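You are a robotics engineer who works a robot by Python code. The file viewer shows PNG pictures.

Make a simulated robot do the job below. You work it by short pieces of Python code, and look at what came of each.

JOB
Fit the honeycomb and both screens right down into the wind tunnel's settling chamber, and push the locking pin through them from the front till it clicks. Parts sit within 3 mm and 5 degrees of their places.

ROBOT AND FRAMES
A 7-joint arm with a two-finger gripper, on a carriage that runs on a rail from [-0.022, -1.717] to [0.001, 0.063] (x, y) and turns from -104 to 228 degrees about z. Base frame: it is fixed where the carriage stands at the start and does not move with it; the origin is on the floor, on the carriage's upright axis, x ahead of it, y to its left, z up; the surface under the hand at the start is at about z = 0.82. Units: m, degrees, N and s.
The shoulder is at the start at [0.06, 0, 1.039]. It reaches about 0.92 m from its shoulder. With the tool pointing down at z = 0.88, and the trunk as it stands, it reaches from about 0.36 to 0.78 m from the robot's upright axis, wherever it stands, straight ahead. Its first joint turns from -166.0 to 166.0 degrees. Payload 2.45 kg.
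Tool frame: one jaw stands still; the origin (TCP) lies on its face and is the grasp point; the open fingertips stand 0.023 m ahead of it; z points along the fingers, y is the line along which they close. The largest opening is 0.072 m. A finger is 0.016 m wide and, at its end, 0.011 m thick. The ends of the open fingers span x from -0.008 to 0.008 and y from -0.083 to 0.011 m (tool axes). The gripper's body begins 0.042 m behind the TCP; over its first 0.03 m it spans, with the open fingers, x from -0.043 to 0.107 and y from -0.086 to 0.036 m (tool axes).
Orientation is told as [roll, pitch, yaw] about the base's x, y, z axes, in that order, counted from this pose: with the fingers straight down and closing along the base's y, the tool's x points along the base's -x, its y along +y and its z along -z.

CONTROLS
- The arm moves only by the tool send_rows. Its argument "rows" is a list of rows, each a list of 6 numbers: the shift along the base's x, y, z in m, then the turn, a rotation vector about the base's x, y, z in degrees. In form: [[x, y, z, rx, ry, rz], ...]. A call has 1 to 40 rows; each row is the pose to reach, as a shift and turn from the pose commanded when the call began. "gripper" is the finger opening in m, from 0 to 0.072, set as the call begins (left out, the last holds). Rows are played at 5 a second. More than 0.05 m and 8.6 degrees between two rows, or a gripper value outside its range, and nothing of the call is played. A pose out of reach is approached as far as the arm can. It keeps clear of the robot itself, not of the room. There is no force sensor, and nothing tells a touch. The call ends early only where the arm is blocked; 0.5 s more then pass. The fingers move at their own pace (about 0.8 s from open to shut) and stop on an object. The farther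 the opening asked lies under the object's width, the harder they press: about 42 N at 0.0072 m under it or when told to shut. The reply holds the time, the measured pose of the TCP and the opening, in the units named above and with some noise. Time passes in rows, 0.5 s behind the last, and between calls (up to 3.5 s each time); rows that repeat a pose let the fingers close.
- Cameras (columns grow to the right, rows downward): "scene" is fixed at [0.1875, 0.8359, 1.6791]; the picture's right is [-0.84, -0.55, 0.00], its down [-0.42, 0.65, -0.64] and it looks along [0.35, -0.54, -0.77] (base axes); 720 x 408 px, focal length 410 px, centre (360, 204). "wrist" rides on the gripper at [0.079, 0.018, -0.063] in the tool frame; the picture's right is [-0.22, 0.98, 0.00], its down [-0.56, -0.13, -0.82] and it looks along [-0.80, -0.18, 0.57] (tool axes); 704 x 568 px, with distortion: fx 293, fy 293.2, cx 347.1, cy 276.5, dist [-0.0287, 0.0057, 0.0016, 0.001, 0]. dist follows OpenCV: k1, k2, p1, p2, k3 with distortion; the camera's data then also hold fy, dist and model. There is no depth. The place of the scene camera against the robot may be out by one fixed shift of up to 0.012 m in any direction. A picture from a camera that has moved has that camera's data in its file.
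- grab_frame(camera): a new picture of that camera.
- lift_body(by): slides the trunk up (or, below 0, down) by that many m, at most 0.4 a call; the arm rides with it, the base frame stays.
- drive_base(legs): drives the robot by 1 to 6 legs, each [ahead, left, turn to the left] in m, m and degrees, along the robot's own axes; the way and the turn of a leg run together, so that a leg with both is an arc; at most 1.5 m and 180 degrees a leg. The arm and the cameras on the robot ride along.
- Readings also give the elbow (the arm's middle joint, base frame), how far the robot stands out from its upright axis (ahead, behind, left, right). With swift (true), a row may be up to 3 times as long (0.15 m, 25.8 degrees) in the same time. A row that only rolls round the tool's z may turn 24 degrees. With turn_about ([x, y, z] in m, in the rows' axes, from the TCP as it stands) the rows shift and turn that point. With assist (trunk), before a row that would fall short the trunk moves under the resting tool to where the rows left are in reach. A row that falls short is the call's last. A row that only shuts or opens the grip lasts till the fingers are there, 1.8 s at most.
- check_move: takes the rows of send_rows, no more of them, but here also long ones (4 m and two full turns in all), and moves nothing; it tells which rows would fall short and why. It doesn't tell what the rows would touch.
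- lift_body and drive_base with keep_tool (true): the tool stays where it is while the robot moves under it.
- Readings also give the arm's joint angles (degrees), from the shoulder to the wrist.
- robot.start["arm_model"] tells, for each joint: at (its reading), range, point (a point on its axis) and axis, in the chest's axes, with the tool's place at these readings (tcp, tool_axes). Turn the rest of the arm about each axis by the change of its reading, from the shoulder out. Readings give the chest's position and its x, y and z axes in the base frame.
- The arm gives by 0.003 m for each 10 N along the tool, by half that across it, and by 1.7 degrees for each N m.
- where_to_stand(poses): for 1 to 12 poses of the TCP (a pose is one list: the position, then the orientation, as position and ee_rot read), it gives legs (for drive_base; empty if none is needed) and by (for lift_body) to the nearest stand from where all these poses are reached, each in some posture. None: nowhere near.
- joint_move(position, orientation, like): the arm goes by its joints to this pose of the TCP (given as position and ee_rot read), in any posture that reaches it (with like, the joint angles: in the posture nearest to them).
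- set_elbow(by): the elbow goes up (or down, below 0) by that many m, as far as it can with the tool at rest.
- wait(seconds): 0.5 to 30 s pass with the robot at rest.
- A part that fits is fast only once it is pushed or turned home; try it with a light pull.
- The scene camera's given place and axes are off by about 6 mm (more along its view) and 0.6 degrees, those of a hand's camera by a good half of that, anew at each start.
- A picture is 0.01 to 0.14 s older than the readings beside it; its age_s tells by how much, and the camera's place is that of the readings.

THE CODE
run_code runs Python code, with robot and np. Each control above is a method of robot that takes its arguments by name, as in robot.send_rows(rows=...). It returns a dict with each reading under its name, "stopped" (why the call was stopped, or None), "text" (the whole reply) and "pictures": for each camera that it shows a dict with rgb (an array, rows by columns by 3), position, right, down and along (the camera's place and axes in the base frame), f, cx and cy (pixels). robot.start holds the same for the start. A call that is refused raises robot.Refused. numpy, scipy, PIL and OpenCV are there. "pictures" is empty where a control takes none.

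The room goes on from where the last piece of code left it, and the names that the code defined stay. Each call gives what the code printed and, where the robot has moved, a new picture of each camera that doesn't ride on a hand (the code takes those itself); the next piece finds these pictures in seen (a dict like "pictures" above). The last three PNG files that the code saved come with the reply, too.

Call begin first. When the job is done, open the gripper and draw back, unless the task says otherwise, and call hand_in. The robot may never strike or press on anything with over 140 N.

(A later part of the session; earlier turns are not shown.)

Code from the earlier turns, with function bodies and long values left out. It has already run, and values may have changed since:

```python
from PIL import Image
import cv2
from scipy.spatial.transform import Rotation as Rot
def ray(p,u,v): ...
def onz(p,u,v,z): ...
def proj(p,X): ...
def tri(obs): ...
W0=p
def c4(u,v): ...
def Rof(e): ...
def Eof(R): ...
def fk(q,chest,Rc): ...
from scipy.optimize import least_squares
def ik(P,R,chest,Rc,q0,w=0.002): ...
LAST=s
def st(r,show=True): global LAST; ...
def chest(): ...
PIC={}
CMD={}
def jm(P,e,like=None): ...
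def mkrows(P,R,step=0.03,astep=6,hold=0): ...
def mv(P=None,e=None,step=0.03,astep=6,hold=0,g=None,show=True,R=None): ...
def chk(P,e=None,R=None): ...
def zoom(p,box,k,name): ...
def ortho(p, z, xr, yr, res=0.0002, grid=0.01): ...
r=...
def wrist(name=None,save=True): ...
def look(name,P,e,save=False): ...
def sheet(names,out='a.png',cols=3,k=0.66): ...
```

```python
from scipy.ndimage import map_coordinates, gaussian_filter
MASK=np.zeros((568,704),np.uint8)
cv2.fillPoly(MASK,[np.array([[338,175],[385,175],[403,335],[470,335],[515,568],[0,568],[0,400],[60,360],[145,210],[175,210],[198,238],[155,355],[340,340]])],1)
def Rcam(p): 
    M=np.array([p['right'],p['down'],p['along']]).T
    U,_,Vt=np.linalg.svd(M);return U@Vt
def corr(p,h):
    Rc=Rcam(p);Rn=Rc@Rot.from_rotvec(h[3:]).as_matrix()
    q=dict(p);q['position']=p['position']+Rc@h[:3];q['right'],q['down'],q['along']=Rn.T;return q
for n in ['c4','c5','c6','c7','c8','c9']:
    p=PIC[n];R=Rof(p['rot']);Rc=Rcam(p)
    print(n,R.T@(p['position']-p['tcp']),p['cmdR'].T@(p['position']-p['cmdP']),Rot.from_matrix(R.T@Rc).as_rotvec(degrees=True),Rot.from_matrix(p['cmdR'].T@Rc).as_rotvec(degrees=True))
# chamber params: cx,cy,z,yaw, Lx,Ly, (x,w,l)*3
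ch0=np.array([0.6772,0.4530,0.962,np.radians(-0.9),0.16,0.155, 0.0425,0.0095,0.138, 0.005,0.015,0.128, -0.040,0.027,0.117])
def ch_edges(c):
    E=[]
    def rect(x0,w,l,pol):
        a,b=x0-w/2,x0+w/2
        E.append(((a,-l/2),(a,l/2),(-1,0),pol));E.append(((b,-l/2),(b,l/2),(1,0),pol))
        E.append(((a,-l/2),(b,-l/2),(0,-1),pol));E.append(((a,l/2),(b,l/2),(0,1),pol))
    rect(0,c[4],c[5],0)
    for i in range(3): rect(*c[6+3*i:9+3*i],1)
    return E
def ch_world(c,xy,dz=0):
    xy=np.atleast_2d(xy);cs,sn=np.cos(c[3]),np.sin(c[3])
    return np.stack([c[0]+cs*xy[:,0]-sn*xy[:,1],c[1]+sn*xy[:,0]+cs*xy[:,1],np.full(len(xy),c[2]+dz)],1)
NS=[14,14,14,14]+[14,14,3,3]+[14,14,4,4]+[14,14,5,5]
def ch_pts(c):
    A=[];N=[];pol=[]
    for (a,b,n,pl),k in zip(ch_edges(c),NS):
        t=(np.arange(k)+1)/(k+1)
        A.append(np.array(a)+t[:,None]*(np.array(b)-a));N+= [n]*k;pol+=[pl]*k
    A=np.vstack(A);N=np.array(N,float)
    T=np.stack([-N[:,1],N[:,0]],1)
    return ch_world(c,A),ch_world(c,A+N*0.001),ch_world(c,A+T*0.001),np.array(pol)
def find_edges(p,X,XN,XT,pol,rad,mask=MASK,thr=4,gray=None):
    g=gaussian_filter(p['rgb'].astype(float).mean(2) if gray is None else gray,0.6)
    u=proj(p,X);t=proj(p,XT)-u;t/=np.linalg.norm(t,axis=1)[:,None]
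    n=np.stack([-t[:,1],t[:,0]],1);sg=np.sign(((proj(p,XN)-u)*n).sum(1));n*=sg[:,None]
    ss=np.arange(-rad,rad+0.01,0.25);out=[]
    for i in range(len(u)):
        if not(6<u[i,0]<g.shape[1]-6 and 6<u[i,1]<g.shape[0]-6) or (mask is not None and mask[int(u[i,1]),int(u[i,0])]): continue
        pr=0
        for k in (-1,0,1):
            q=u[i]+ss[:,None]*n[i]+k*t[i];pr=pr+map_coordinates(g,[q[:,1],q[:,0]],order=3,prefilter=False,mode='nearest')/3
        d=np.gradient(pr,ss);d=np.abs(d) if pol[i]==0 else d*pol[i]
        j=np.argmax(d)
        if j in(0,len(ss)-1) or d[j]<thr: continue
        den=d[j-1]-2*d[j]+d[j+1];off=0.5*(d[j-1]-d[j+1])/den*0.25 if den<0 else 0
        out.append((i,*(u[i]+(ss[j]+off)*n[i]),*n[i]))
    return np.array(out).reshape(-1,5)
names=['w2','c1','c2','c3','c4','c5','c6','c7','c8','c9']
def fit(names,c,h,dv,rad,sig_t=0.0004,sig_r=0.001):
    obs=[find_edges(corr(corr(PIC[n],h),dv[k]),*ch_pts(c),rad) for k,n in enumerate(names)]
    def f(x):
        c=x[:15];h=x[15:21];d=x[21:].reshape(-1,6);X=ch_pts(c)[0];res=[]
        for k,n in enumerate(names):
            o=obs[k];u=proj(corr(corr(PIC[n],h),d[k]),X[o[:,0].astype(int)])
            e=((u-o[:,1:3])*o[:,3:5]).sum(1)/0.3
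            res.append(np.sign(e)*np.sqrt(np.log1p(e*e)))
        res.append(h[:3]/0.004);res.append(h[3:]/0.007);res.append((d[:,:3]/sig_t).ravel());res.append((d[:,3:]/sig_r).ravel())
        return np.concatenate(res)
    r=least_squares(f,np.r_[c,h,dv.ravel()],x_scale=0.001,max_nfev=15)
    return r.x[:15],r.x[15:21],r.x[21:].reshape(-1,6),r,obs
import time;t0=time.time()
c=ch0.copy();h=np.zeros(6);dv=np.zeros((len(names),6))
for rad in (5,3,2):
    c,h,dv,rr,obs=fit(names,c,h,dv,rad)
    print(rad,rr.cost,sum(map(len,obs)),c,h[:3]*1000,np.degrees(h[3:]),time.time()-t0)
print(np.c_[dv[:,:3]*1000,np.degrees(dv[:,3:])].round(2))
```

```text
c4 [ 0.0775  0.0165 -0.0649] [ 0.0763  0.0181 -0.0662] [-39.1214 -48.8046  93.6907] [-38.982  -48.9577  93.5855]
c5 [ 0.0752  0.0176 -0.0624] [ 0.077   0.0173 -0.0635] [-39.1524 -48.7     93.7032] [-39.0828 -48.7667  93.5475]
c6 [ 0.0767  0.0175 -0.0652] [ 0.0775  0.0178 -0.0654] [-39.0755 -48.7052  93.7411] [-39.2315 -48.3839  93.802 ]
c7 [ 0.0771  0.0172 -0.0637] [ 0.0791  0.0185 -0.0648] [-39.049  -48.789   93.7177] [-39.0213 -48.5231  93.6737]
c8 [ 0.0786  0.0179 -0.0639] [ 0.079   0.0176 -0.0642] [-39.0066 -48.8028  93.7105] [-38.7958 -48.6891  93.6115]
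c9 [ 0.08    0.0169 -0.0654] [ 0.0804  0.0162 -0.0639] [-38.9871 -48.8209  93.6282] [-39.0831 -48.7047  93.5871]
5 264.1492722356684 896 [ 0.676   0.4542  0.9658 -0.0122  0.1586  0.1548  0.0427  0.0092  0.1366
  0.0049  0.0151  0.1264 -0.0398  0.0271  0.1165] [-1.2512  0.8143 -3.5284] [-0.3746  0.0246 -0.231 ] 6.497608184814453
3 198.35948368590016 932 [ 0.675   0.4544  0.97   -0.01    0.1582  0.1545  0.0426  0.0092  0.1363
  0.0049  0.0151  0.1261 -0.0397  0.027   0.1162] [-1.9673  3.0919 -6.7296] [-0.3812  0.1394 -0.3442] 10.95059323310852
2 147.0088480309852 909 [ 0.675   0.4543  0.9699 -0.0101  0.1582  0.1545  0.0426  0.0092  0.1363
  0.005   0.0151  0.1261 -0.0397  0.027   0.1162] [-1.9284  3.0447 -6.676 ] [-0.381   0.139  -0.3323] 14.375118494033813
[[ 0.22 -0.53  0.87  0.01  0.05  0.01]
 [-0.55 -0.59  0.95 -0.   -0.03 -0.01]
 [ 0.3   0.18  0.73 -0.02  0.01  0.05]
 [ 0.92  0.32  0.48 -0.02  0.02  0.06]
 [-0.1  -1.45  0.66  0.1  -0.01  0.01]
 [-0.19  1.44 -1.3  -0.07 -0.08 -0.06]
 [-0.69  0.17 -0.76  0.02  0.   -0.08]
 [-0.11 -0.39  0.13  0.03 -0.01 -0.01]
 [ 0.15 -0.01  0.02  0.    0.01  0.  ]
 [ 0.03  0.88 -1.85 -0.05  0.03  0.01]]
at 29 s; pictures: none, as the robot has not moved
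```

```python
c,h,dv,rr,obs=fit(names,c,h,dv,2,sig_t=0.002,sig_r=0.003)
print(c,h[:3]*1000,np.degrees(h[3:]))
Rm=Rot.from_rotvec([-39.07,-48.77,93.69],degrees=True).as_matrix();tm=np.array([0.079,0.018,-0.063])
for k,n in enumerate(names):
    p=PIC[n];pt=corr(corr(p,h),dv[k]);pc=corr(p,h)
    out=[n,'true-cam',((pt['position']-pc['position'])*1000).round(1),Rot.from_matrix(Rcam(pt)@Rcam(pc).T).as_rotvec(degrees=True).round(2)]
    Rt=Rcam(p)@Rm.T;Pt=p['position']-Rt@tm
    if 'cmdP' in p:
        out+=['cam-cmd',((Pt-p['cmdP'])*1000).round(1),Rot.from_matrix(Rt@p['cmdR'].T).as_rotvec(degrees=True).round(2),'read-cam',((p['tcp']-Pt)*1000).round(1)]
    else: out+=[Pt]
    print(*out)
```

```text
[ 0.676   0.4544  0.9662 -0.0131  0.1575  0.1538  0.0424  0.0092  0.1356
  0.0049  0.015   0.1255 -0.0395  0.0269  0.1157] [-1.4964  0.4179 -2.4213] [-0.3395  0.0376 -0.2047]
w2 true-cam [-0.1 -0.1 -1.6] [-0.   -0.    0.02] [0.6187 0.4016 1.1712]
c1 true-cam [ 0.4  0.8 -0.9] [-0.01  0.09 -0.  ] [0.6585 0.425  1.0899]
c2 true-cam [-0.8  0.1 -0.6] [-0.05 -0.02 -0.06] [0.6083 0.4268 1.0903]
c3 true-cam [-0.8 -1.2 -0.3] [ 0.01 -0.01 -0.04] [0.6285 0.4911 1.0899]
c4 true-cam [ 0.8  0.  -1. ] [-0.08 -0.02 -0.04] cam-cmd [-4.3  0.1  0.8] [0.15 0.05 0.12] read-cam [ 2.5 -1.5 -0.5]
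c5 true-cam [-0.2  0.2  2.2] [0.16 0.05 0.01] cam-cmd [-2.1  0.6 -0.4] [-0.    0.01  0.14] read-cam [ 3.2 -0.3  2.2]
c6 true-cam [ 1.4 -0.   1.2] [-0.03 -0.08  0.1 ] cam-cmd [-1.8  0.9  1.6] [-0.34  0.15 -0.01] read-cam [ 1.9 -2.  -1.5]
c7 true-cam [ 0.3 -0.5 -1.3] [-0.04  0.   -0.02] cam-cmd [-1.1 -0.3  1.3] [-0.2   0.09  0.07] read-cam [-0.6 -1.8 -0.9]
c8 true-cam [ 0.1 -0.   0. ] [ 0. -0. -0.] cam-cmd [ 0.2 -0.5  0.9] [-0.26  0.06  0.06] read-cam [-0.4 -0.1 -0.8]
c9 true-cam [-0.9  0.7  2.3] [-0.01 -0.07  0.01] cam-cmd [-1.3 -1.6  1. ] [0.   0.02 0.12] read-cam [ 0.8  1.1 -2.5]
at 29 s; pictures: none, as the robot has not moved
```

```python
look('r1',[0.50,0.21,1.08],[0,5,0])
look('r2',[0.58,0.21,1.10],[0,25,0])
look('r3',[0.64,0.21,1.10],[0,25,0])
look('r4',[0.64,0.12,1.10],[0,25,0])
look('r5',[0.66,0.10,1.09],[0,10,70])
look('r6',[0.58,0.11,1.09],[0,10,90])
sheet(['r1','r2','r3','r4','r5','r6'])
```

```text
t 31.2 pos [0.5002, 0.2112, 1.0798] rot [0.1, 5.0, 0.1] g 0.0721 q [-21.7, 30.9, -43.7, 105.4, 6.1, 69.4, -27.3] stop None
   err mm [ 0.2  1.2 -0.2] deg [0.1  0.   0.09]
t 33.4 pos [0.579, 0.2102, 1.0994] rot [0.0, 24.7, 0.1] g 0.0721 q [-4.4, 46.1, -33.8, 72.0, -14.9, 115.1, -43.0] stop None
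   err mm [-1.   0.2 -0.6] deg [ 0.  -0.3  0.1]
t 35.0 pos [0.6394, 0.2097, 1.0995] rot [0.0, 24.7, 0.1] g 0.0721 q [3.3, 55.6, -29.6, 50.0, -23.5, 131.0, -48.6] stop None
   err mm [-0.6 -0.3 -0.5] deg [ 0.  -0.3  0.1]
t 36.6 pos [0.6377, 0.1202, 1.0996] rot [0.1, 24.7, 0.1] g 0.0721 q [8.9, 53.4, -31.7, 55.7, -23.4, 126.3, -55.0] stop None
   err mm [-2.3  0.2 -0.4] deg [ 0.09 -0.3   0.06]
t 40.0 pos [0.6595, 0.1013, 1.0907] rot [0.0, 10.0, 70.0] g 0.0721 q [12.4, 43.6, -15.9, 70.1, -22.8, 84.3, -94.4] stop None
   err mm [-0.5  1.3  0.7] deg [0. 0. 0.]
t 41.8 pos [0.5789, 0.1099, 1.0914] rot [-0.1, 10.1, 89.7] g 0.0721 q [9.5, 30.7, -13.5, 94.0, -22.0, 66.5, -102.0] stop None
   err mm [-1.1 -0.1  1.4] deg [-0.1  -0.1  -0.28]
at 42 s; pictures: scene, a.png
```

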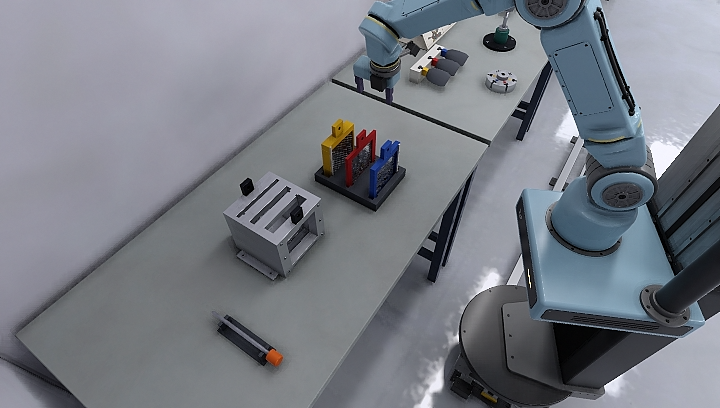

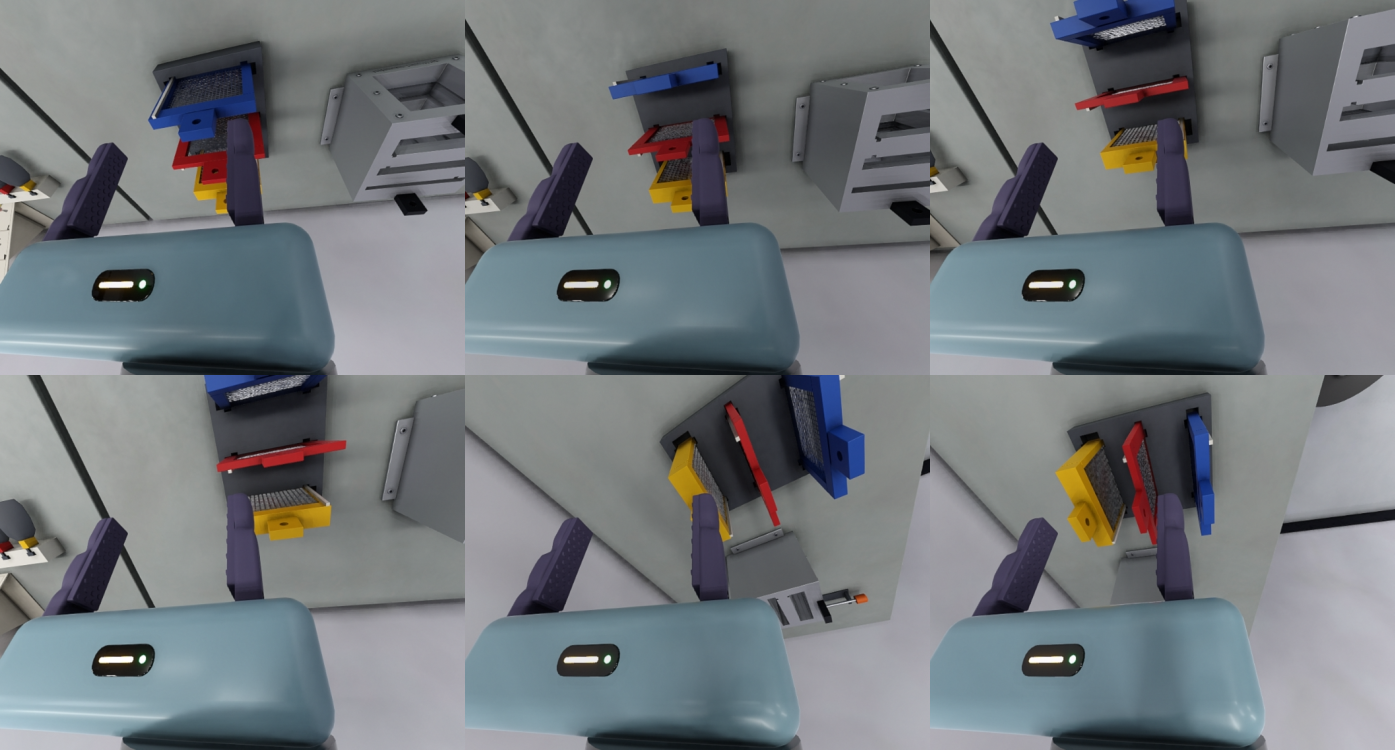

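```python
def zg(n,box,k,out=None,pts=None,lines=None,step=20,gain=1.0):
    p=PIC[n] if isinstance(n,str) else n
    x0,y0,x1,y1=box
    im=cv2.resize(p['rgb'][y0:y1,x0:x1],None,fx=k,fy=k,interpolation=cv2.INTER_CUBIC)
    if gain!=1: im=(255*(im/255.)**(1/gain)).astype(np.uint8)
    T=lambda u,v:(int(round(((u-x0+0.5)*k-0.5)*16)),int(round(((v-y0+0.5)*k-0.5)*16)))
    for u in range(-(-x0//step)*step,x1,step):
        a=int((u-x0+0.5)*k);cv2.line(im,(a,0),(a,8),(0,255,0),1);cv2.putText(im,str(u),(a-12,20),0,0.4,(0,255,0),1)
    for v in range(-(-y0//step)*step,y1,step):
        a=int((v-y0+0.5)*k);cv2.line(im,(0,a),(8,a),(0,255,0),1);cv2.putText(im,str(v),(10,a+4),0,0.4,(0,255,0),1)
    if pts is not None:
        for u,v in pts: cv2.circle(im,T(u,v),24,(0,255,255),-1,cv2.LINE_AA,4)
    if lines is not None:
        for L in lines:
            for a,b in zip(L[:-1],L[1:]):
                if np.abs(a).max()<3000 and np.abs(b).max()<3000: cv2.line(im,T(*a),T(*b),(0,255,255),1,cv2.LINE_AA,4)
    if out: Image.fromarray(im).save(out)
    return im
zg('r1',(210,50,430,340),4,'a.png');zg('r3',(170,0,420,280),4,'b.png');zg('r6',(170,10,450,280),4,'c.png');
```

```text
at 42 s; pictures: a.png, b.png, c.png
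```

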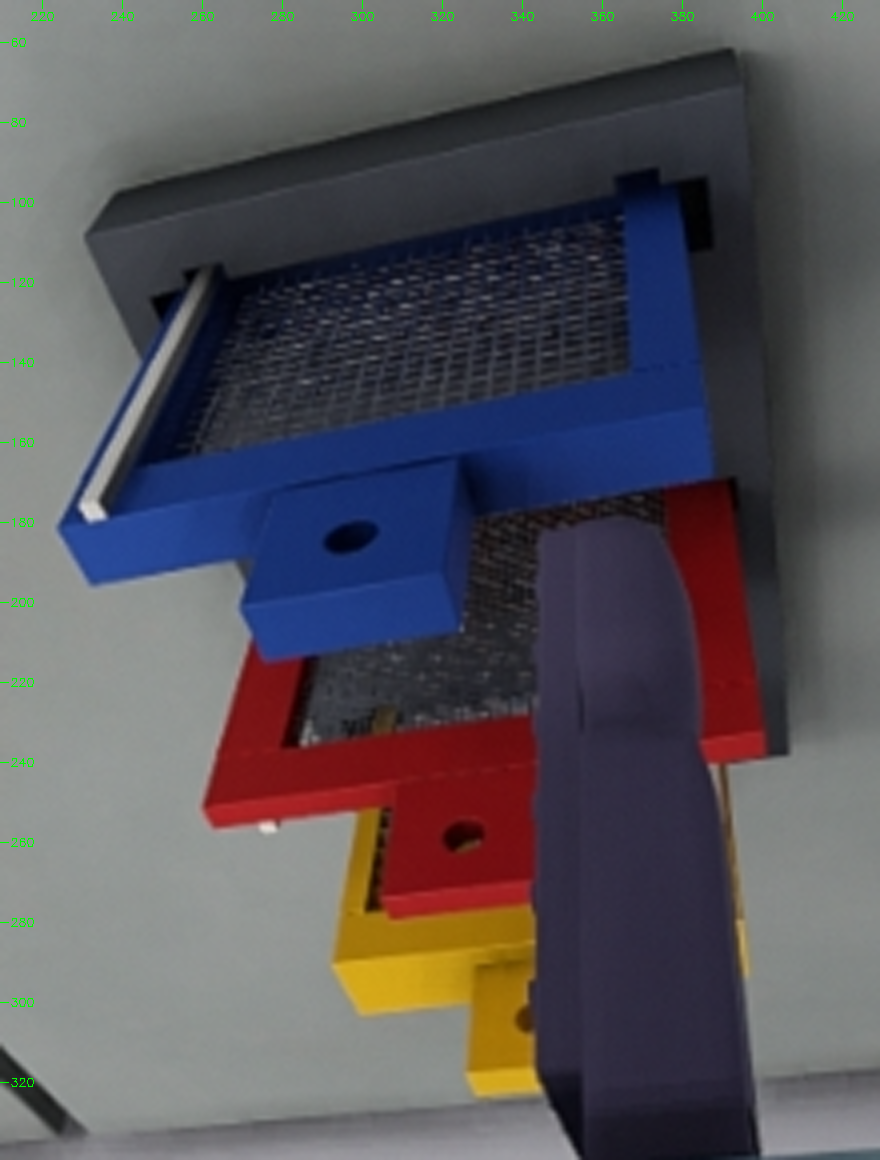

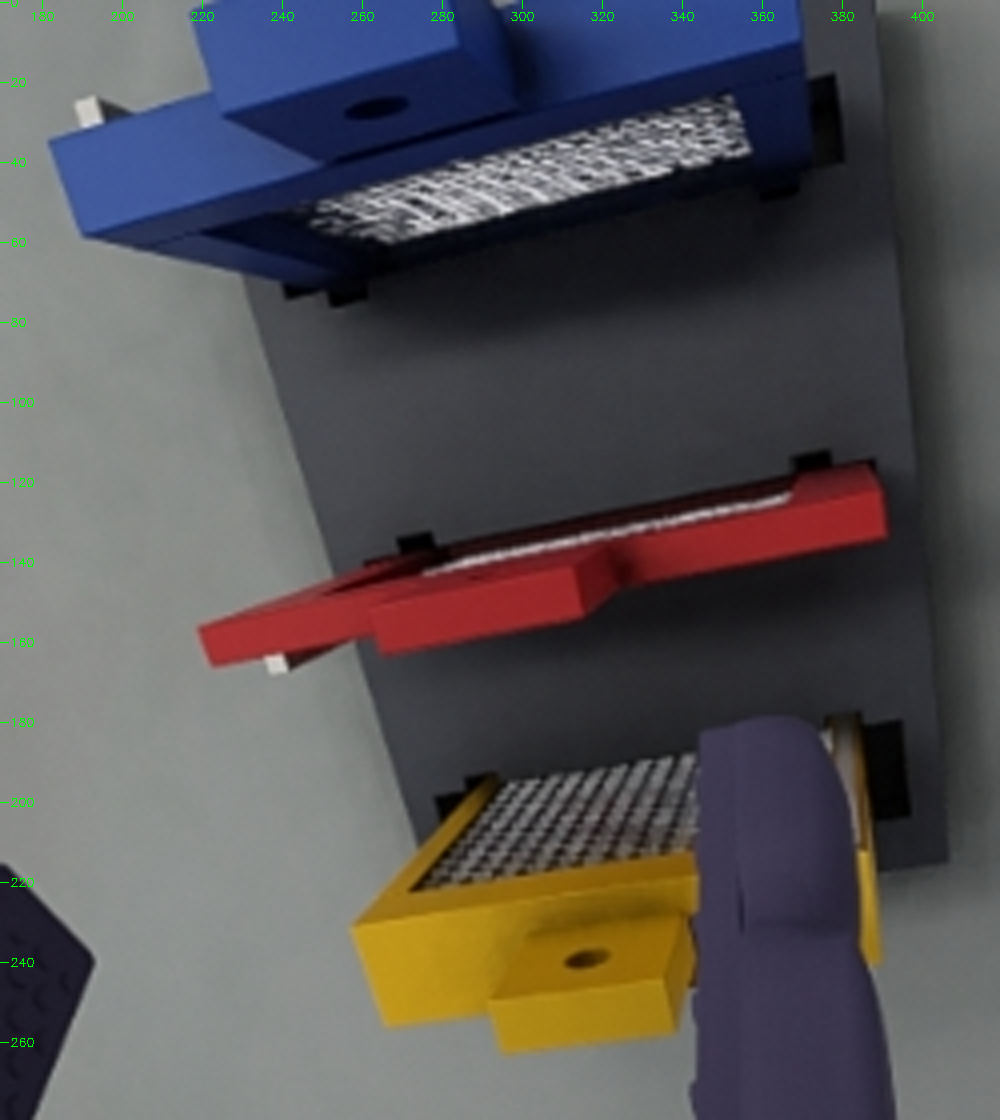

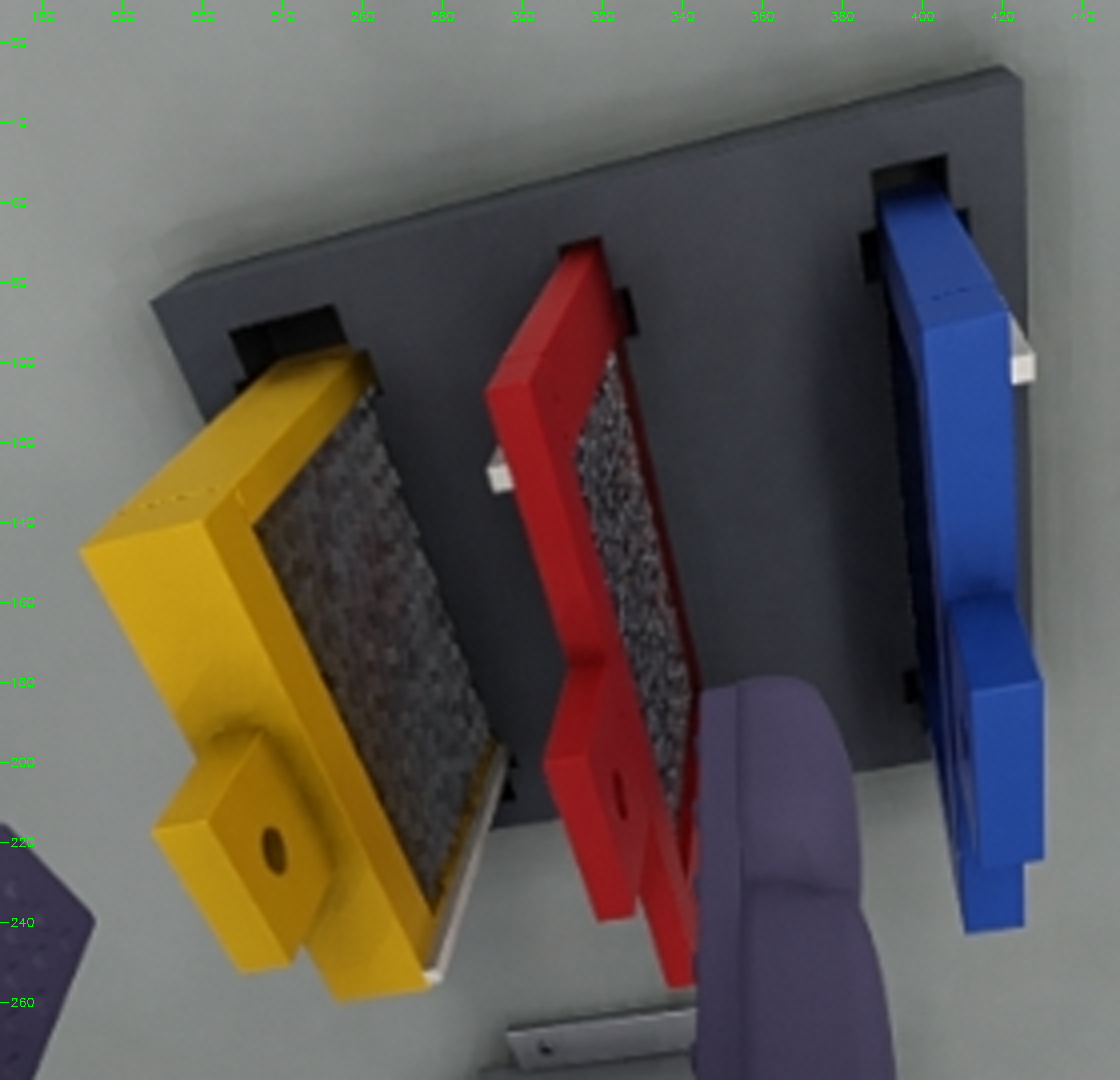

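```python
H=np.array([-0.0015,0.0012,-0.0035,*np.radians([-0.36,0.06,-0.25])])
def cv(box,k=4): return lambda X,Y:(box[0]+(X+0.5)/k-0.5,box[1]+(Y+0.5)/k-0.5)
clk={'r1':((210,50),{'b':{'T--':(59,527),'T+-':(92,586),'T-+':(708,406),'T++':(716,476),'A--':(241,605),'A+-':(262,662),'A-+':(445,570),'A++':(460,630),'H-0':(351,537)},
 'r':{'T--':(202,806),'T+-':(214,828),'T-+':(764,730),'T++':(766,754),'A--':(382,896),'A+-':(390,918),'H-0':(463,836)},
 'y':{'T--':(333,964),'T+-':(361,1015),'A--':(466,1073),'A+-':(476,1097)}}),
'r3':((170,0),{'b':{'T--':(49,142),'T+-':(84,236),'T++':(803,42),'A+-':(224,114),'A++':(459,51),'H+0':(377,107)},
 'r':{'T--':(198,627),'T+-':(213,667),'T-+':(881,484),'T++':(887,537),'A--':(369,609),'A+-':(381,656),'A-+':(575,566),'A++':(584,616)},
 'y':{'T--':(352,929),'T+-':(388,1027),'T++':(882,961),'A--':(488,1001),'A+-':(504,1054),'A-+':(667,978),'A++':(678,1032),'H-0':(587,959)}}),
'r6':((170,10),{'y':{'T+-':(79,549),'T--':(204,520),'T++':(338,1002),'T-+':(429,988),'A+-':(152,831),'A--':(208,819),'A++':(243,974),'A-+':(293,966),'H-0':(274,851)},
 'r':{'T+-':(486,392),'T--':(527,383),'T++':(670,988),'A+-':(544,763),'A--':(586,756),'A++':(598,921),'A-+':(634,917)},
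 'b':{'T+-':(922,328),'T--':(1008,310),'T++':(966,934),'T-+':(1024,927),'A+-':(970,688),'A--':(1043,679),'A++':(982,866),'A-+':(1044,860)}})}
SG={'-':-1,'+':1,'0':0}
def fpt(f,key):
    x,y,z,yaw,W,T,tw,tt,th,hz=f;sx,sy=SG[key[1]],SG[key[2]]
    l={'T':(sx*T/2,sy*W/2,0),'A':(sx*tt/2,sy*tw/2,th),'H':(sx*tt/2,0,hz)}[key[0]]
    return np.array([x,y,z])+Rot.from_euler('z',yaw).apply(l)
F0={'b':[0.55,0.16,0.96,0,0.124,0.012,0.034,0.01,0.034,0.018],'r':[0.62,0.16,0.96,0,0.134,0.006,0.034,0.006,0.034,0.018],'y':[0.69,0.16,0.96,0,0.114,0.024,0.034,0.01,0.034,0.018]}
def f(x):
    F=dict(zip('bry',x[:30].reshape(3,10)));d=x[30:].reshape(-1,6);res=[]
    for k,(n,(box,D)) in enumerate(clk.items()):
        p=corr(corr(PIC[n],H),d[k])
        for c_,pp in D.items():
            for key,uv in pp.items(): res+=list((proj(p,fpt(F[c_],key))[0]-cv(box)(*uv))/0.4)
    return np.r_[res,(d[:,:3]/0.001).ravel(),(d[:,3:]/0.001).ravel()]
r=least_squares(f,np.r_[F0['b'],F0['r'],F0['y'],np.zeros(18)],x_scale=0.001)
print(np.std(r.fun));F=dict(zip('bry',r.x[:30].reshape(3,10)))
for k in F: print(k,F[k],np.degrees(F[k][3]))
print(r.x[30:].reshape(-1,6)*1000)
```

```text
0.8574765650173531
b [ 0.5373  0.1643  0.9489 -0.0116  0.1303  0.014   0.0368  0.0119  0.0371
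  0.0215] -0.6626118015008412
r [ 0.6149  0.1635  0.9488 -0.0085  0.1404  0.0082  0.0367  0.0077  0.0376
  0.0218] -0.4870153164620667
y [ 0.6926  0.1626  0.949  -0.0106  0.1197  0.0262  0.0371  0.012   0.0372
  0.0219] -0.6091552127671785
[[-1.3234 -0.3356 -0.5757  0.2553 -0.686   0.1262]
 [ 0.5708  2.602   2.2892 -1.2015  0.3587 -0.3385]
 [ 2.7216  0.98    0.0738  0.4365  0.577   0.0727]]
at 42 s; pictures: none, as the robot has not moved
```

```python
DIST=np.array(W0['dist']);FX,FY,CX,CY=293.0,293.2,347.1,276.5
def pj(t,Rc,X):
    c=(X-t)@Rc;z=np.maximum(c[:,2],1e-4);x=c[:,0]/z;y=c[:,1]/z;r2=x*x+y*y;k1,k2,p1,p2,_=DIST
    g=1+k1*r2+k2*r2*r2
    return np.stack([FX*(x*g+2*p1*x*y+p2*(r2+2*x*x))+CX,FY*(y*g+p1*(r2+2*y*y)+2*p2*x*y)+CY],1)
def Rz(a): c_,s_=np.cos(a),np.sin(a);return np.array([[c_,-s_,0],[s_,c_,0],[0,0,1.]])
def rv(v): return cv2.Rodrigues(np.asarray(v,float))[0]
# parameters
PR=dict(cx=0.676,cy=0.4544,cz=0.9655,ca=-0.012,Lx=0.1582,Ly=0.1545,tz=0.822,
  s0x=0.0426,s0w=0.0092,s0l=0.1363,s1x=0.005,s1w=0.0151,s1l=0.1261,s2x=-0.0397,s2w=0.027,s2l=0.1162,
  lt=0.011,lw=0.028,lh=0.036,lx=0.0735,
  kx=0.615,ky=0.163,ka=-0.01,kLx=0.205,kLy=0.165,kz=0.845,
  tw=0.0368,th=0.037,fz=0.949)
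for k in 'bry':
    PR.update({k+'x':F[k][0],k+'y':F[k][1],k+'a':F[k][3],k+'W':F[k][4],k+'T':F[k][5],k+'t':F[k][7]})
def boxes(P):
    B={}
    Rc=Rz(P['ca']);o=np.array([P['cx'],P['cy'],P['cz']])
    hc=P['cz']-P['tz']
    B['ch']=(o-[0,0,hc/2],Rc,np.array([P['Lx'],P['Ly'],hc])/2)
    for n,sg in(('lugF',-1),('lugB',1)): B[n]=(o+Rc@[sg*P['lx'],0,P['lh']/2],Rc,np.array([P['lt'],P['lw'],P['lh']])/2)
    for i in range(3): B['s%d'%i]=(o+Rc@[P['s%dx'%i],0,0],Rc,np.array([P['s%dw'%i],P['s%dl'%i],0])/2)
    B['rack']=(np.array([P['kx'],P['ky'],(P['kz']+P['tz'])/2]),Rz(P['ka']),np.array([P['kLx'],P['kLy'],P['kz']-P['tz']])/2)
    for k in 'bry':
        Rk=Rz(P[k+'a']);hh=P['fz']-P['kz']
        B[k]=(np.array([P[k+'x'],P[k+'y'],P['fz']-hh/2]),Rk,np.array([P[k+'T'],P[k+'W'],hh])/2)
        B[k+'tab']=(np.array([P[k+'x'],P[k+'y'],P['fz']+P['th']/2]),Rk,np.array([P[k+'t'],P['tw'],P['th']])/2)
    return B
def box_samples(B,ds=0.008,bottom=('ch','rack'),skip=()):
    S=[]  # (name, unit coords, axis)
    for n,(o,R,hs) in B.items():
        if n in skip: continue
        for ax in range(3):
            if hs[ax]==0: continue
            o1,o2=[a for a in range(3) if a!=ax]
            for s1 in(-1,1):
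                for s2 in(-1,1):
                    if o2==2 and s2==-1 and n not in bottom: continue
                    k=max(2,int(2*hs[ax]/ds))
                    for t in (np.arange(k)+1)/(k+1)*2-1:
                        u=np.zeros(3);u[ax]=t;u[o1]=s1;u[o2]=s2;S.append((n,u,ax))
    return S
class Samp:
    def __init__(s_,S):
        s_.names=sorted({a for a,_,_ in S});s_.b=np.array([s_.names.index(a) for a,_,_ in S]);s_.u=np.array([u for _,u,_ in S]);s_.ax=np.array([a for _,_,a in S])
    def pts(s_,B):
        O=np.array([B[n][0] for n in s_.names])[s_.b];R=np.array([B[n][1] for n in s_.names])[s_.b];Hs=np.array([B[n][2] for n in s_.names])[s_.b]
        return O+np.einsum('nij,nj->ni',R,s_.u*Hs),R[np.arange(len(O)),:,s_.ax]
def visible(t,X,B):
    vis=np.ones(len(X),bool)
    for n,(o,R,hs) in B.items():
        if hs[2]==0: continue
        hs=hs-0.0002;a=(t-o)@R;d=(X-t)@R;d=np.where(np.abs(d)<1e-9,1e-9,d)
        t1=(-hs-a)/d;t2=(hs-a)/d
        tn=np.minimum(t1,t2).max(1);tf=np.maximum(t1,t2).min(1)
        vis&=~((tn<tf)&(tn<0.9995)&(tf>0))
    return vis
def edges(p,t,Rc,X,T,vis,rad,mask=MASK,thr=3.0):
    if 'sm' not in p: p['sm']=gaussian_filter(p['rgb'].astype(np.float32),(0.6,0.6,0))
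    g=p['sm'];u=pj(t,Rc,X);c=(X-t)@Rc
    ok=vis&(c[:,2]>0.02)&(np.abs(c[:,0]/c[:,2])<1.3)&(np.abs(c[:,1]/c[:,2])<1.1)&(u[:,0]>7)&(u[:,0]<697)&(u[:,1]>7)&(u[:,1]<561)
    idx=np.where(ok)[0]
    if mask is not None: idx=idx[mask[u[idx,1].astype(int),u[idx,0].astype(int)]==0]
    if not len(idx): return np.zeros((0,5))
    u=u[idx];tt=pj(t,Rc,X[idx]+T[idx]*0.001)-u;tt/=np.linalg.norm(tt,axis=1)[:,None];n=np.stack([-tt[:,1],tt[:,0]],1)
    ss=np.arange(-rad,rad+0.01,0.25);pr=0
    for k in(-1,0,1):
        q=(u[:,None]+ss[None,:,None]*n[:,None]+k*tt[:,None]).astype(np.float32)
        pr=pr+cv2.remap(g,q[...,0],q[...,1],cv2.INTER_CUBIC)/3
    d=np.sqrt((np.gradient(pr,0.25,axis=1)**2).mean(2));d=gaussian_filter(d,(0,1.5))
    j=d.argmax(1);ii=np.arange(len(j));good=(j>0)&(j<len(ss)-1)&(d[ii,j]>thr);j=np.clip(j,1,len(ss)-2)
    den=d[ii,j-1]-2*d[ii,j]+d[ii,j+1];off=np.where(den<-1e-9,0.5*(d[ii,j-1]-d[ii,j+1])/np.minimum(den,-1e-9),0)*0.25
    e=u+(ss[j]+off)[:,None]*n
    return np.c_[idx,e,n][good]
def wire(B,t,Rc,names=None):
    S=Samp(box_samples(B if names is None else {n:B[n] for n in names},0.002,bottom=tuple(B)));X,T=S.pts(B);v=visible(t,X,B)&(((X-t)@Rc)[:,2]>0.02)
    return pj(t,Rc,X[v])
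VP={}
for n in PIC:
    q=corr(PIC[n],H);VP[n]=(q['position'].copy(),Rcam(q))
B=boxes(PR)
zg('r2',(200,50,704,350),2,'a.png',pts=wire(B,*VP['r2']));zg('c1',(190,30,704,330),2,'b.png',pts=wire(B,*VP['c1']));zg('c9',(0,0,560,330),2,'c.png',pts=wire(B,*VP['c9']));
```

```text
at 42 s; pictures: a.png, b.png, c.png
```

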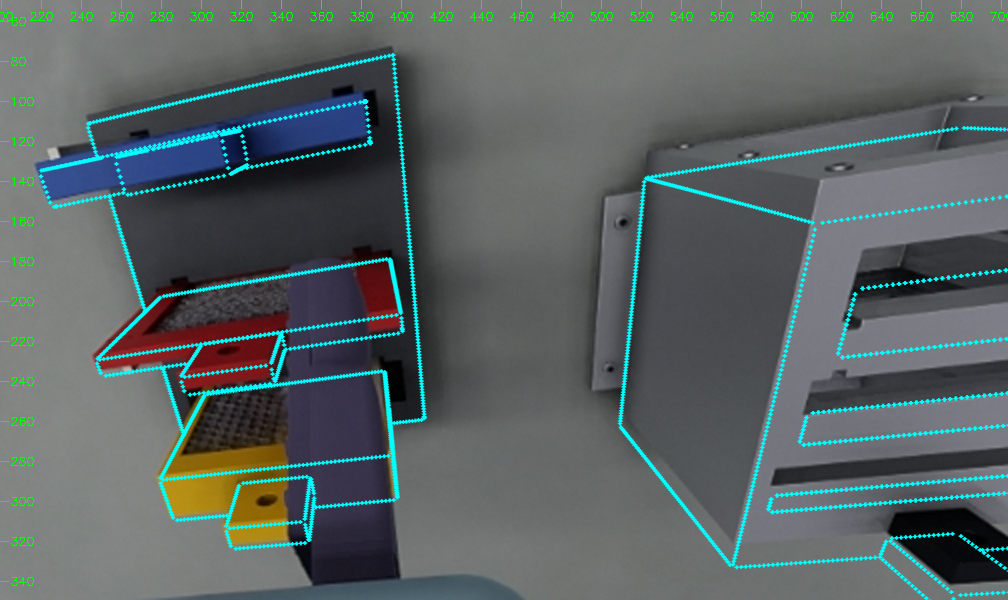

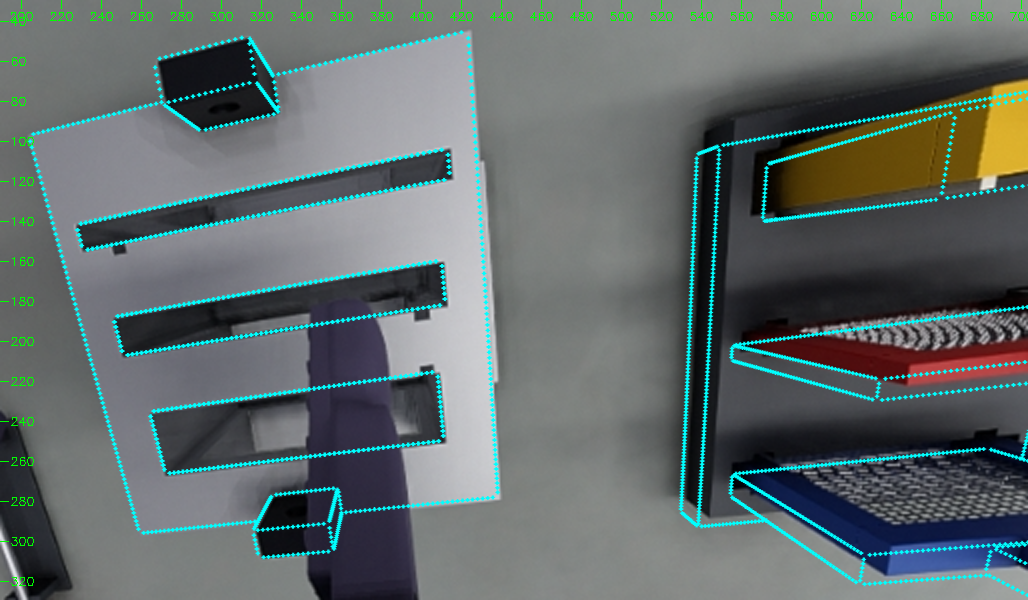

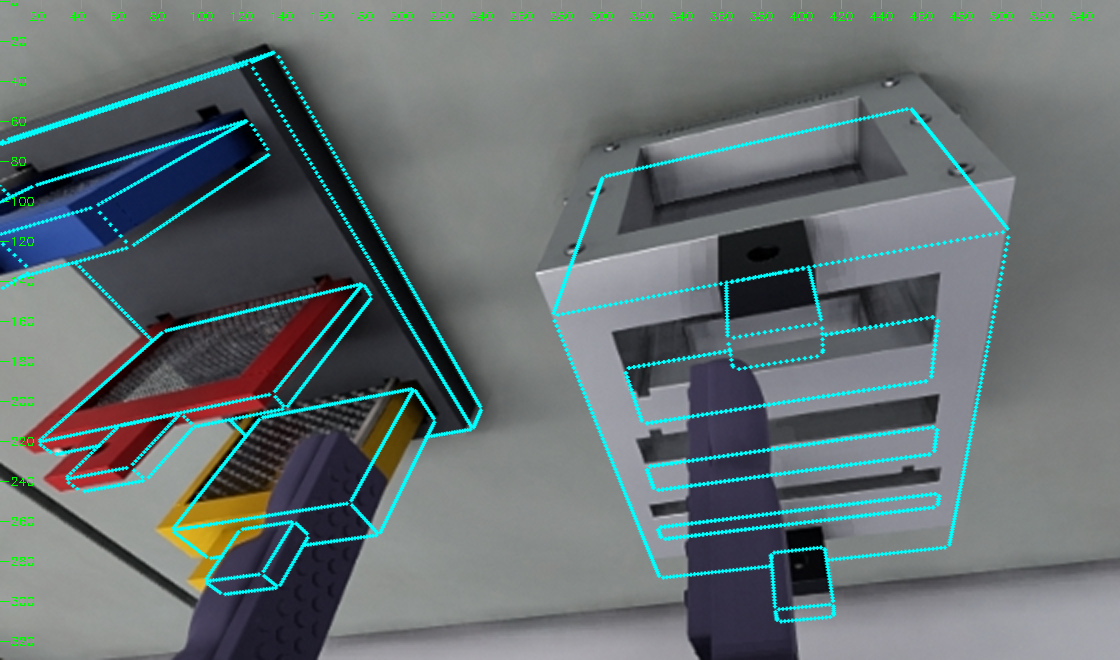

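```python
PO=[] # view, box, unit, uv
def add(n,box,k,items):
    for b,u,XY in items: PO.append((n,b,np.array(u,float),np.array(cv(box,k)(*XY))))
add('c9',(0,0),2,[('ch',(-1,-1,1),(536,273)),('ch',(-1,1,1),(1015,177)),('s2',(-1,-1,0),(611,331)),('s2',(-1,1,0),(940,273)),('s2',(1,-1,0),(628,391)),('s2',(1,1,0),(938,341)),('s1',(-1,-1,0),(636,438)),('s1',(-1,1,0),(938,394)),('s1',(1,1,0),(938,424)),('s0',(-1,-1,0),(649,505)),('s0',(1,-1,0),(652,517)),('s0',(-1,1,0),(940,467)),('s0',(1,1,0),(940,480)),('r',(-1,-1,1),(20,445)),('y',(-1,-1,1),(155,528))])
add('r2',(200,50),2,[('ch',(-1,-1,1),(821,180)),('s2',(-1,-1,0),(862,248)),('s0',(-1,-1,0),(774,470)),('s0',(1,-1,0),(771,486)),('ch',(1,-1,1),(738,540)),('b',(-1,-1,1),(35,163)),('r',(-1,-1,1),(93,354)),('y',(-1,-1,1),(160,476)),('y',(1,-1,1),(174,516))])
add('c1',(190,30),2,[('r',(1,1,1),(908,363)),('r',(-1,1,1),(908,385)),('b',(1,1,1),(892,546)),('b',(-1,1,1),(888,575)),('y',(-1,1,1),(980,178)),('y',(1,1,1),(992,86))])
for k,n in enumerate(names[:6]):
    pt=corr(corr(PIC[n],h),dv[k])
    for bi,(x0,w,l) in [('ch',(0,c[4],c[5]))]+[('s%d'%i,c[6+3*i:9+3*i]) for i in range(3)]:
        for sx in(-1,1):
            for sy in(-1,1):
                uv=proj(pt,ch_world(c,[x0+sx*w/2,sy*l/2]))[0]
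                if uv[1]>0: PO.append((n,bi,np.array([sx,sy,1.]),uv))
for n,(box,D) in clk.items():
    for k,pp in D.items():
        for key,XY in pp.items():
            if key[0]!='H': add(n,box,4,[(k if key[0]=='T' else k+'tab',(SG[key[1]],SG[key[2]],1),XY)])
def campose(n,h,d):
    p=PIC[n];Rc=Rcam(p)
    return p['position']+Rc@h[:3]+d[:3],rv(d[3:])@Rc@rv(h[3:])
vn=sorted({a[0] for a in PO});keys=[k for k in PR]
def f(x):
    P=dict(zip(keys,x));h=x[len(keys):len(keys)+6];d=x[len(keys)+6:].reshape(-1,6);B=boxes(P)
    C={n:campose(n,h,d[i]) for i,n in enumerate(vn)}
    res=[(pj(*C[n],(B[b][0]+B[b][1]@(u*B[b][2]))[None])[0]-uv)/0.5 for n,b,u,uv in PO]
    return np.r_[np.ravel(res),(d[:,:3]/0.001).ravel(),(d[:,3:]/0.001).ravel(),(x[:len(keys)]-x0[:len(keys)])/0.05]
x0=np.r_[[PR[k] for k in keys],H,np.zeros(6*len(vn))]
r=least_squares(f,x0,x_scale=0.001,loss='soft_l1')
PR=dict(zip(keys,r.x));H=r.x[len(keys):len(keys)+6];DV={n:d for n,d in zip(vn,r.x[len(keys)+6:].reshape(-1,6))}
print(np.std(r.fun),{k:round(v,4) for k,v in PR.items()});print(H[:3]*1000,np.degrees(H[3:]), 'tool frame',Rm@H[:3]*1000)
for n in vn: print(n,(DV[n][:3]*1000).round(1),np.degrees(DV[n][3:]).round(2))
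```

```text
0.6787004243757621 {'cx': np.float64(0.67), 'cy': np.float64(0.4548), 'cz': np.float64(0.9598), 'ca': np.float64(-0.0138), 'Lx': np.float64(0.1594), 'Ly': np.float64(0.1556), 'tz': np.float64(0.822), 's0x': np.float64(0.0429), 's0w': np.float64(0.0093), 's0l': np.float64(0.1373), 's1x': np.float64(0.0049), 's1w': np.float64(0.0152), 's1l': np.float64(0.1271), 's2x': np.float64(-0.04), 's2w': np.float64(0.0272), 's2l': np.float64(0.1172), 'lt': np.float64(0.011), 'lw': np.float64(0.028), 'lh': np.float64(0.036), 'lx': np.float64(0.0735), 'kx': np.float64(0.615), 'ky': np.float64(0.163), 'ka': np.float64(-0.01), 'kLx': np.float64(0.205), 'kLy': np.float64(0.165), 'kz': np.float64(0.845), 'tw': np.float64(0.0355), 'th': np.float64(0.036), 'fz': np.float64(0.9544), 'bx': np.float64(0.5415), 'by': np.float64(0.1668), 'ba': np.float64(-0.0141), 'bW': np.float64(0.1255), 'bT': np.float64(0.0134), 'bt': np.float64(0.0116), 'rx': np.float64(0.6164), 'ry': np.float64(0.1659), 'ra': np.float64(-0.0125), 'rW': np.float64(0.1352), 'rT': np.float64(0.0076), 'rt': np.float64(0.0074), 'yx': np.float64(0.691), 'yy': np.float64(0.165), 'ya': np.float64(-0.0112), 'yW': np.float64(0.1152), 'yT': np.float64(0.0254), 'yt': np.float64(0.0116)}
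[0.2503 5.0039 3.4603] [-0.2848 -0.0159 -0.1623] tool frame [-5.6224 -0.9987 -2.1134]
c1 [ 0.3  0.6 -0.6] [ 0.01 -0.01 -0.01]
c2 [-0.9 -0.2 -0.3] [-0.    0.01 -0.01]
c3 [-0.7 -0.5  0.1] [-0.01  0.01 -0.01]
c4 [ 1.  -0.1 -0.1] [-0.   -0.01 -0.01]
c5 [0.7 0.2 1.4] [ 0.02 -0.    0.02]
c9 [ 0.1  0.8 -0.7] [ 0.    0.   -0.01]
r1 [-0.3 -1.   0.1] [-0.    0.01 -0.01]
r2 [0.3 0.2 0.6] [ 0.01 -0.01  0.  ]
r3 [-0.8 -0.1 -0. ] [-0.   -0.01  0.01]
r6 [0.5 0.6 0.2] [-0.01 -0.    0.01]
w2 [-0.3 -0.6 -0.3] [-0.01  0.01  0.02]
at 42 s; pictures: none, as the robot has not moved
```

```python
from scipy.sparse import lil_matrix
def gn(f,x,groups=None,it=6,eps=1e-5,robust_n=0):
    for _ in range(it):
        r0=f(x);J=np.stack([(f(x+eps*e)-r0)/eps for e in np.eye(len(x))],1)
        dx=np.zeros(len(x))
        for _ in range(8):
            r1=r0+J@dx;w=np.ones(len(r0));w[:robust_n]=1/(1+r1[:robust_n]**2)
            A=J.T@(J*w[:,None]);dx=-np.linalg.solve(A,J.T@(w*r0))
        x=x+dx
        if np.abs(dx).max()<2e-5: break
    return x,f(x),np.sqrt(np.diag(np.linalg.inv(A)))
def BA(vn,PR,H,DV,rad,skip=(),keys=None,st_=0.0007,sr=0.0007):
    keys=keys or list(PR);B=boxes(PR);S=Samp(box_samples(B,skip=skip));X,T=S.pts(B);O=[]
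    for n in vn:
        t,Rc=campose(n,H,DV.get(n,np.zeros(6)));O.append(edges(PIC[n],t,Rc,X,T,visible(t,X,B),rad))
    nk=len(keys);x0=np.r_[[PR[k] for k in keys],H,np.ravel([DV.get(n,np.zeros(6)) for n in vn])]
    def f(x):
        P=dict(PR);P.update(zip(keys,x));h=x[nk:nk+6];d=x[nk+6:].reshape(-1,6);X=S.pts(boxes(P))[0];res=[]
        for i,n in enumerate(vn):
            o=O[i];res.append(((pj(*campose(n,h,d[i]),X[o[:,0].astype(int)])-o[:,1:3])*o[:,3:5]).sum(1)/0.4)
        return np.r_[np.concatenate(res),(d[:,:3]/st_).ravel(),(d[:,3:]/sr).ravel(),(x[:nk]-x0[:nk])/0.02]
    N=sum(map(len,O));x,r,sd=gn(f,x0,it=2,robust_n=N)
    P=dict(PR);P.update(zip(keys,map(float,x)));D=dict(DV);D.update(zip(vn,x[nk+6:].reshape(-1,6)))
    print('n',N,'inl',np.mean(np.abs(r[:N])<1.5).round(2),'med',np.median(np.abs(r[:N])*0.4).round(3))
    return P,x[nk:nk+6],D,dict(zip(keys+['h0','h1','h2','h3','h4','h5'],sd))
vn=[n for n in PIC if n!='w1']
for rad in (5,4,3,2,2):
    PR,H,DV,SD=BA(vn,PR,H,DV,rad)
print({k:round(v*1000,1) for k,v in PR.items()});print(H[:3]*1000,np.degrees(H[3:]),'tool',Rm@H[:3]*1000,[round(SD[k]*1000,2) for k in('cx','cy','cz','h0','h1','h2')])
for n in vn: print(n,(DV[n][:3]*1000).round(1),np.degrees(DV[n][3:]).round(2))
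B=boxes(PR)
for n,o in(('r2','a.png'),('c7','b.png'),('r5','c.png')): zg(n,(100,0,704,350),2,o,pts=wire(B,*campose(n,H,DV[n]))[::2])
```

```text
n 5094 inl 0.82 med 0.149
n 5117 inl 0.85 med 0.142
n 5109 inl 0.87 med 0.14
n 4973 inl 0.92 med 0.129
n 4966 inl 0.92 med 0.13
{'cx': 669.4, 'cy': 454.4, 'cz': 961.0, 'ca': -11.0, 'Lx': 159.2, 'Ly': 155.4, 'tz': 822.5, 's0x': 42.9, 's0w': 9.2, 's0l': 137.0, 's1x': 5.0, 's1w': 15.1, 's1l': 126.7, 's2x': -39.9, 's2w': 27.1, 's2l': 116.8, 'lt': 11.5, 'lw': 27.4, 'lh': 33.9, 'lx': 73.8, 'kx': 618.8, 'ky': 164.1, 'ka': -10.2, 'kLx': 204.0, 'kLy': 162.3, 'kz': 851.9, 'tw': 35.3, 'th': 35.8, 'fz': 955.6, 'bx': 541.6, 'by': 166.3, 'ba': -10.1, 'bW': 125.7, 'bT': 13.6, 'bt': 11.6, 'rx': 616.5, 'ry': 165.5, 'ra': -10.4, 'rW': 135.3, 'rT': 8.0, 'rt': 7.9, 'yx': 691.2, 'yy': 164.8, 'ya': -12.2, 'yW': 115.3, 'yT': 26.0, 'yt': 11.7}
[0.1117 5.0783 2.899 ] [-0.4077  0.1172 -0.2971] tool [-5.1852 -1.0431 -2.4963] [np.float64(0.31), np.float64(0.27), np.float64(1.05), np.float64(0.25), np.float64(0.63), np.float64(0.88)]
w2 [-0.2 -0.5 -0.2] [-0.01 -0.02 -0.  ]
c1 [ 0.3  0.7 -0.2] [-0.02  0.02 -0.02]
c2 [-0.9 -0.4  0.1] [ 0.    0.04 -0.06]
c3 [-0.9 -0.5  0.4] [-0.06  0.02 -0.04]
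c4 [0.8 0.1 0.1] [-0.04 -0.02 -0.04]
c5 [0.6 0.1 1.7] [ 0.02 -0.    0.  ]
c6 [ 0.4 -0.2 -0.7] [ 0.03 -0.02  0.04]
c7 [-0.4  0.4 -0.4] [0.   0.02 0.01]
c8 [-0.7  0.4 -0.1] [0.02 0.08 0.02]
c9 [ 0.1  0.5 -0.5] [-0.04  0.01 -0.02]
r1 [ 0.  -1.2  0.2] [-0.06  0.05 -0.08]
r2 [0.3 0.  0.8] [-0.01 -0.01 -0.01]
r3 [-1.1 -0.1 -0.2] [-0.09 -0.04  0.06]
r4 [ 0.4 -0.  -0.7] [ 0.   -0.    0.01]
r5 [ 0.4  0.4 -0.7] [ 0.02 -0.02  0.09]
r6 [0.8 0.4 0.5] [-0.03 -0.01  0.02]
at 42 s; pictures: a.png, b.png, c.png
```

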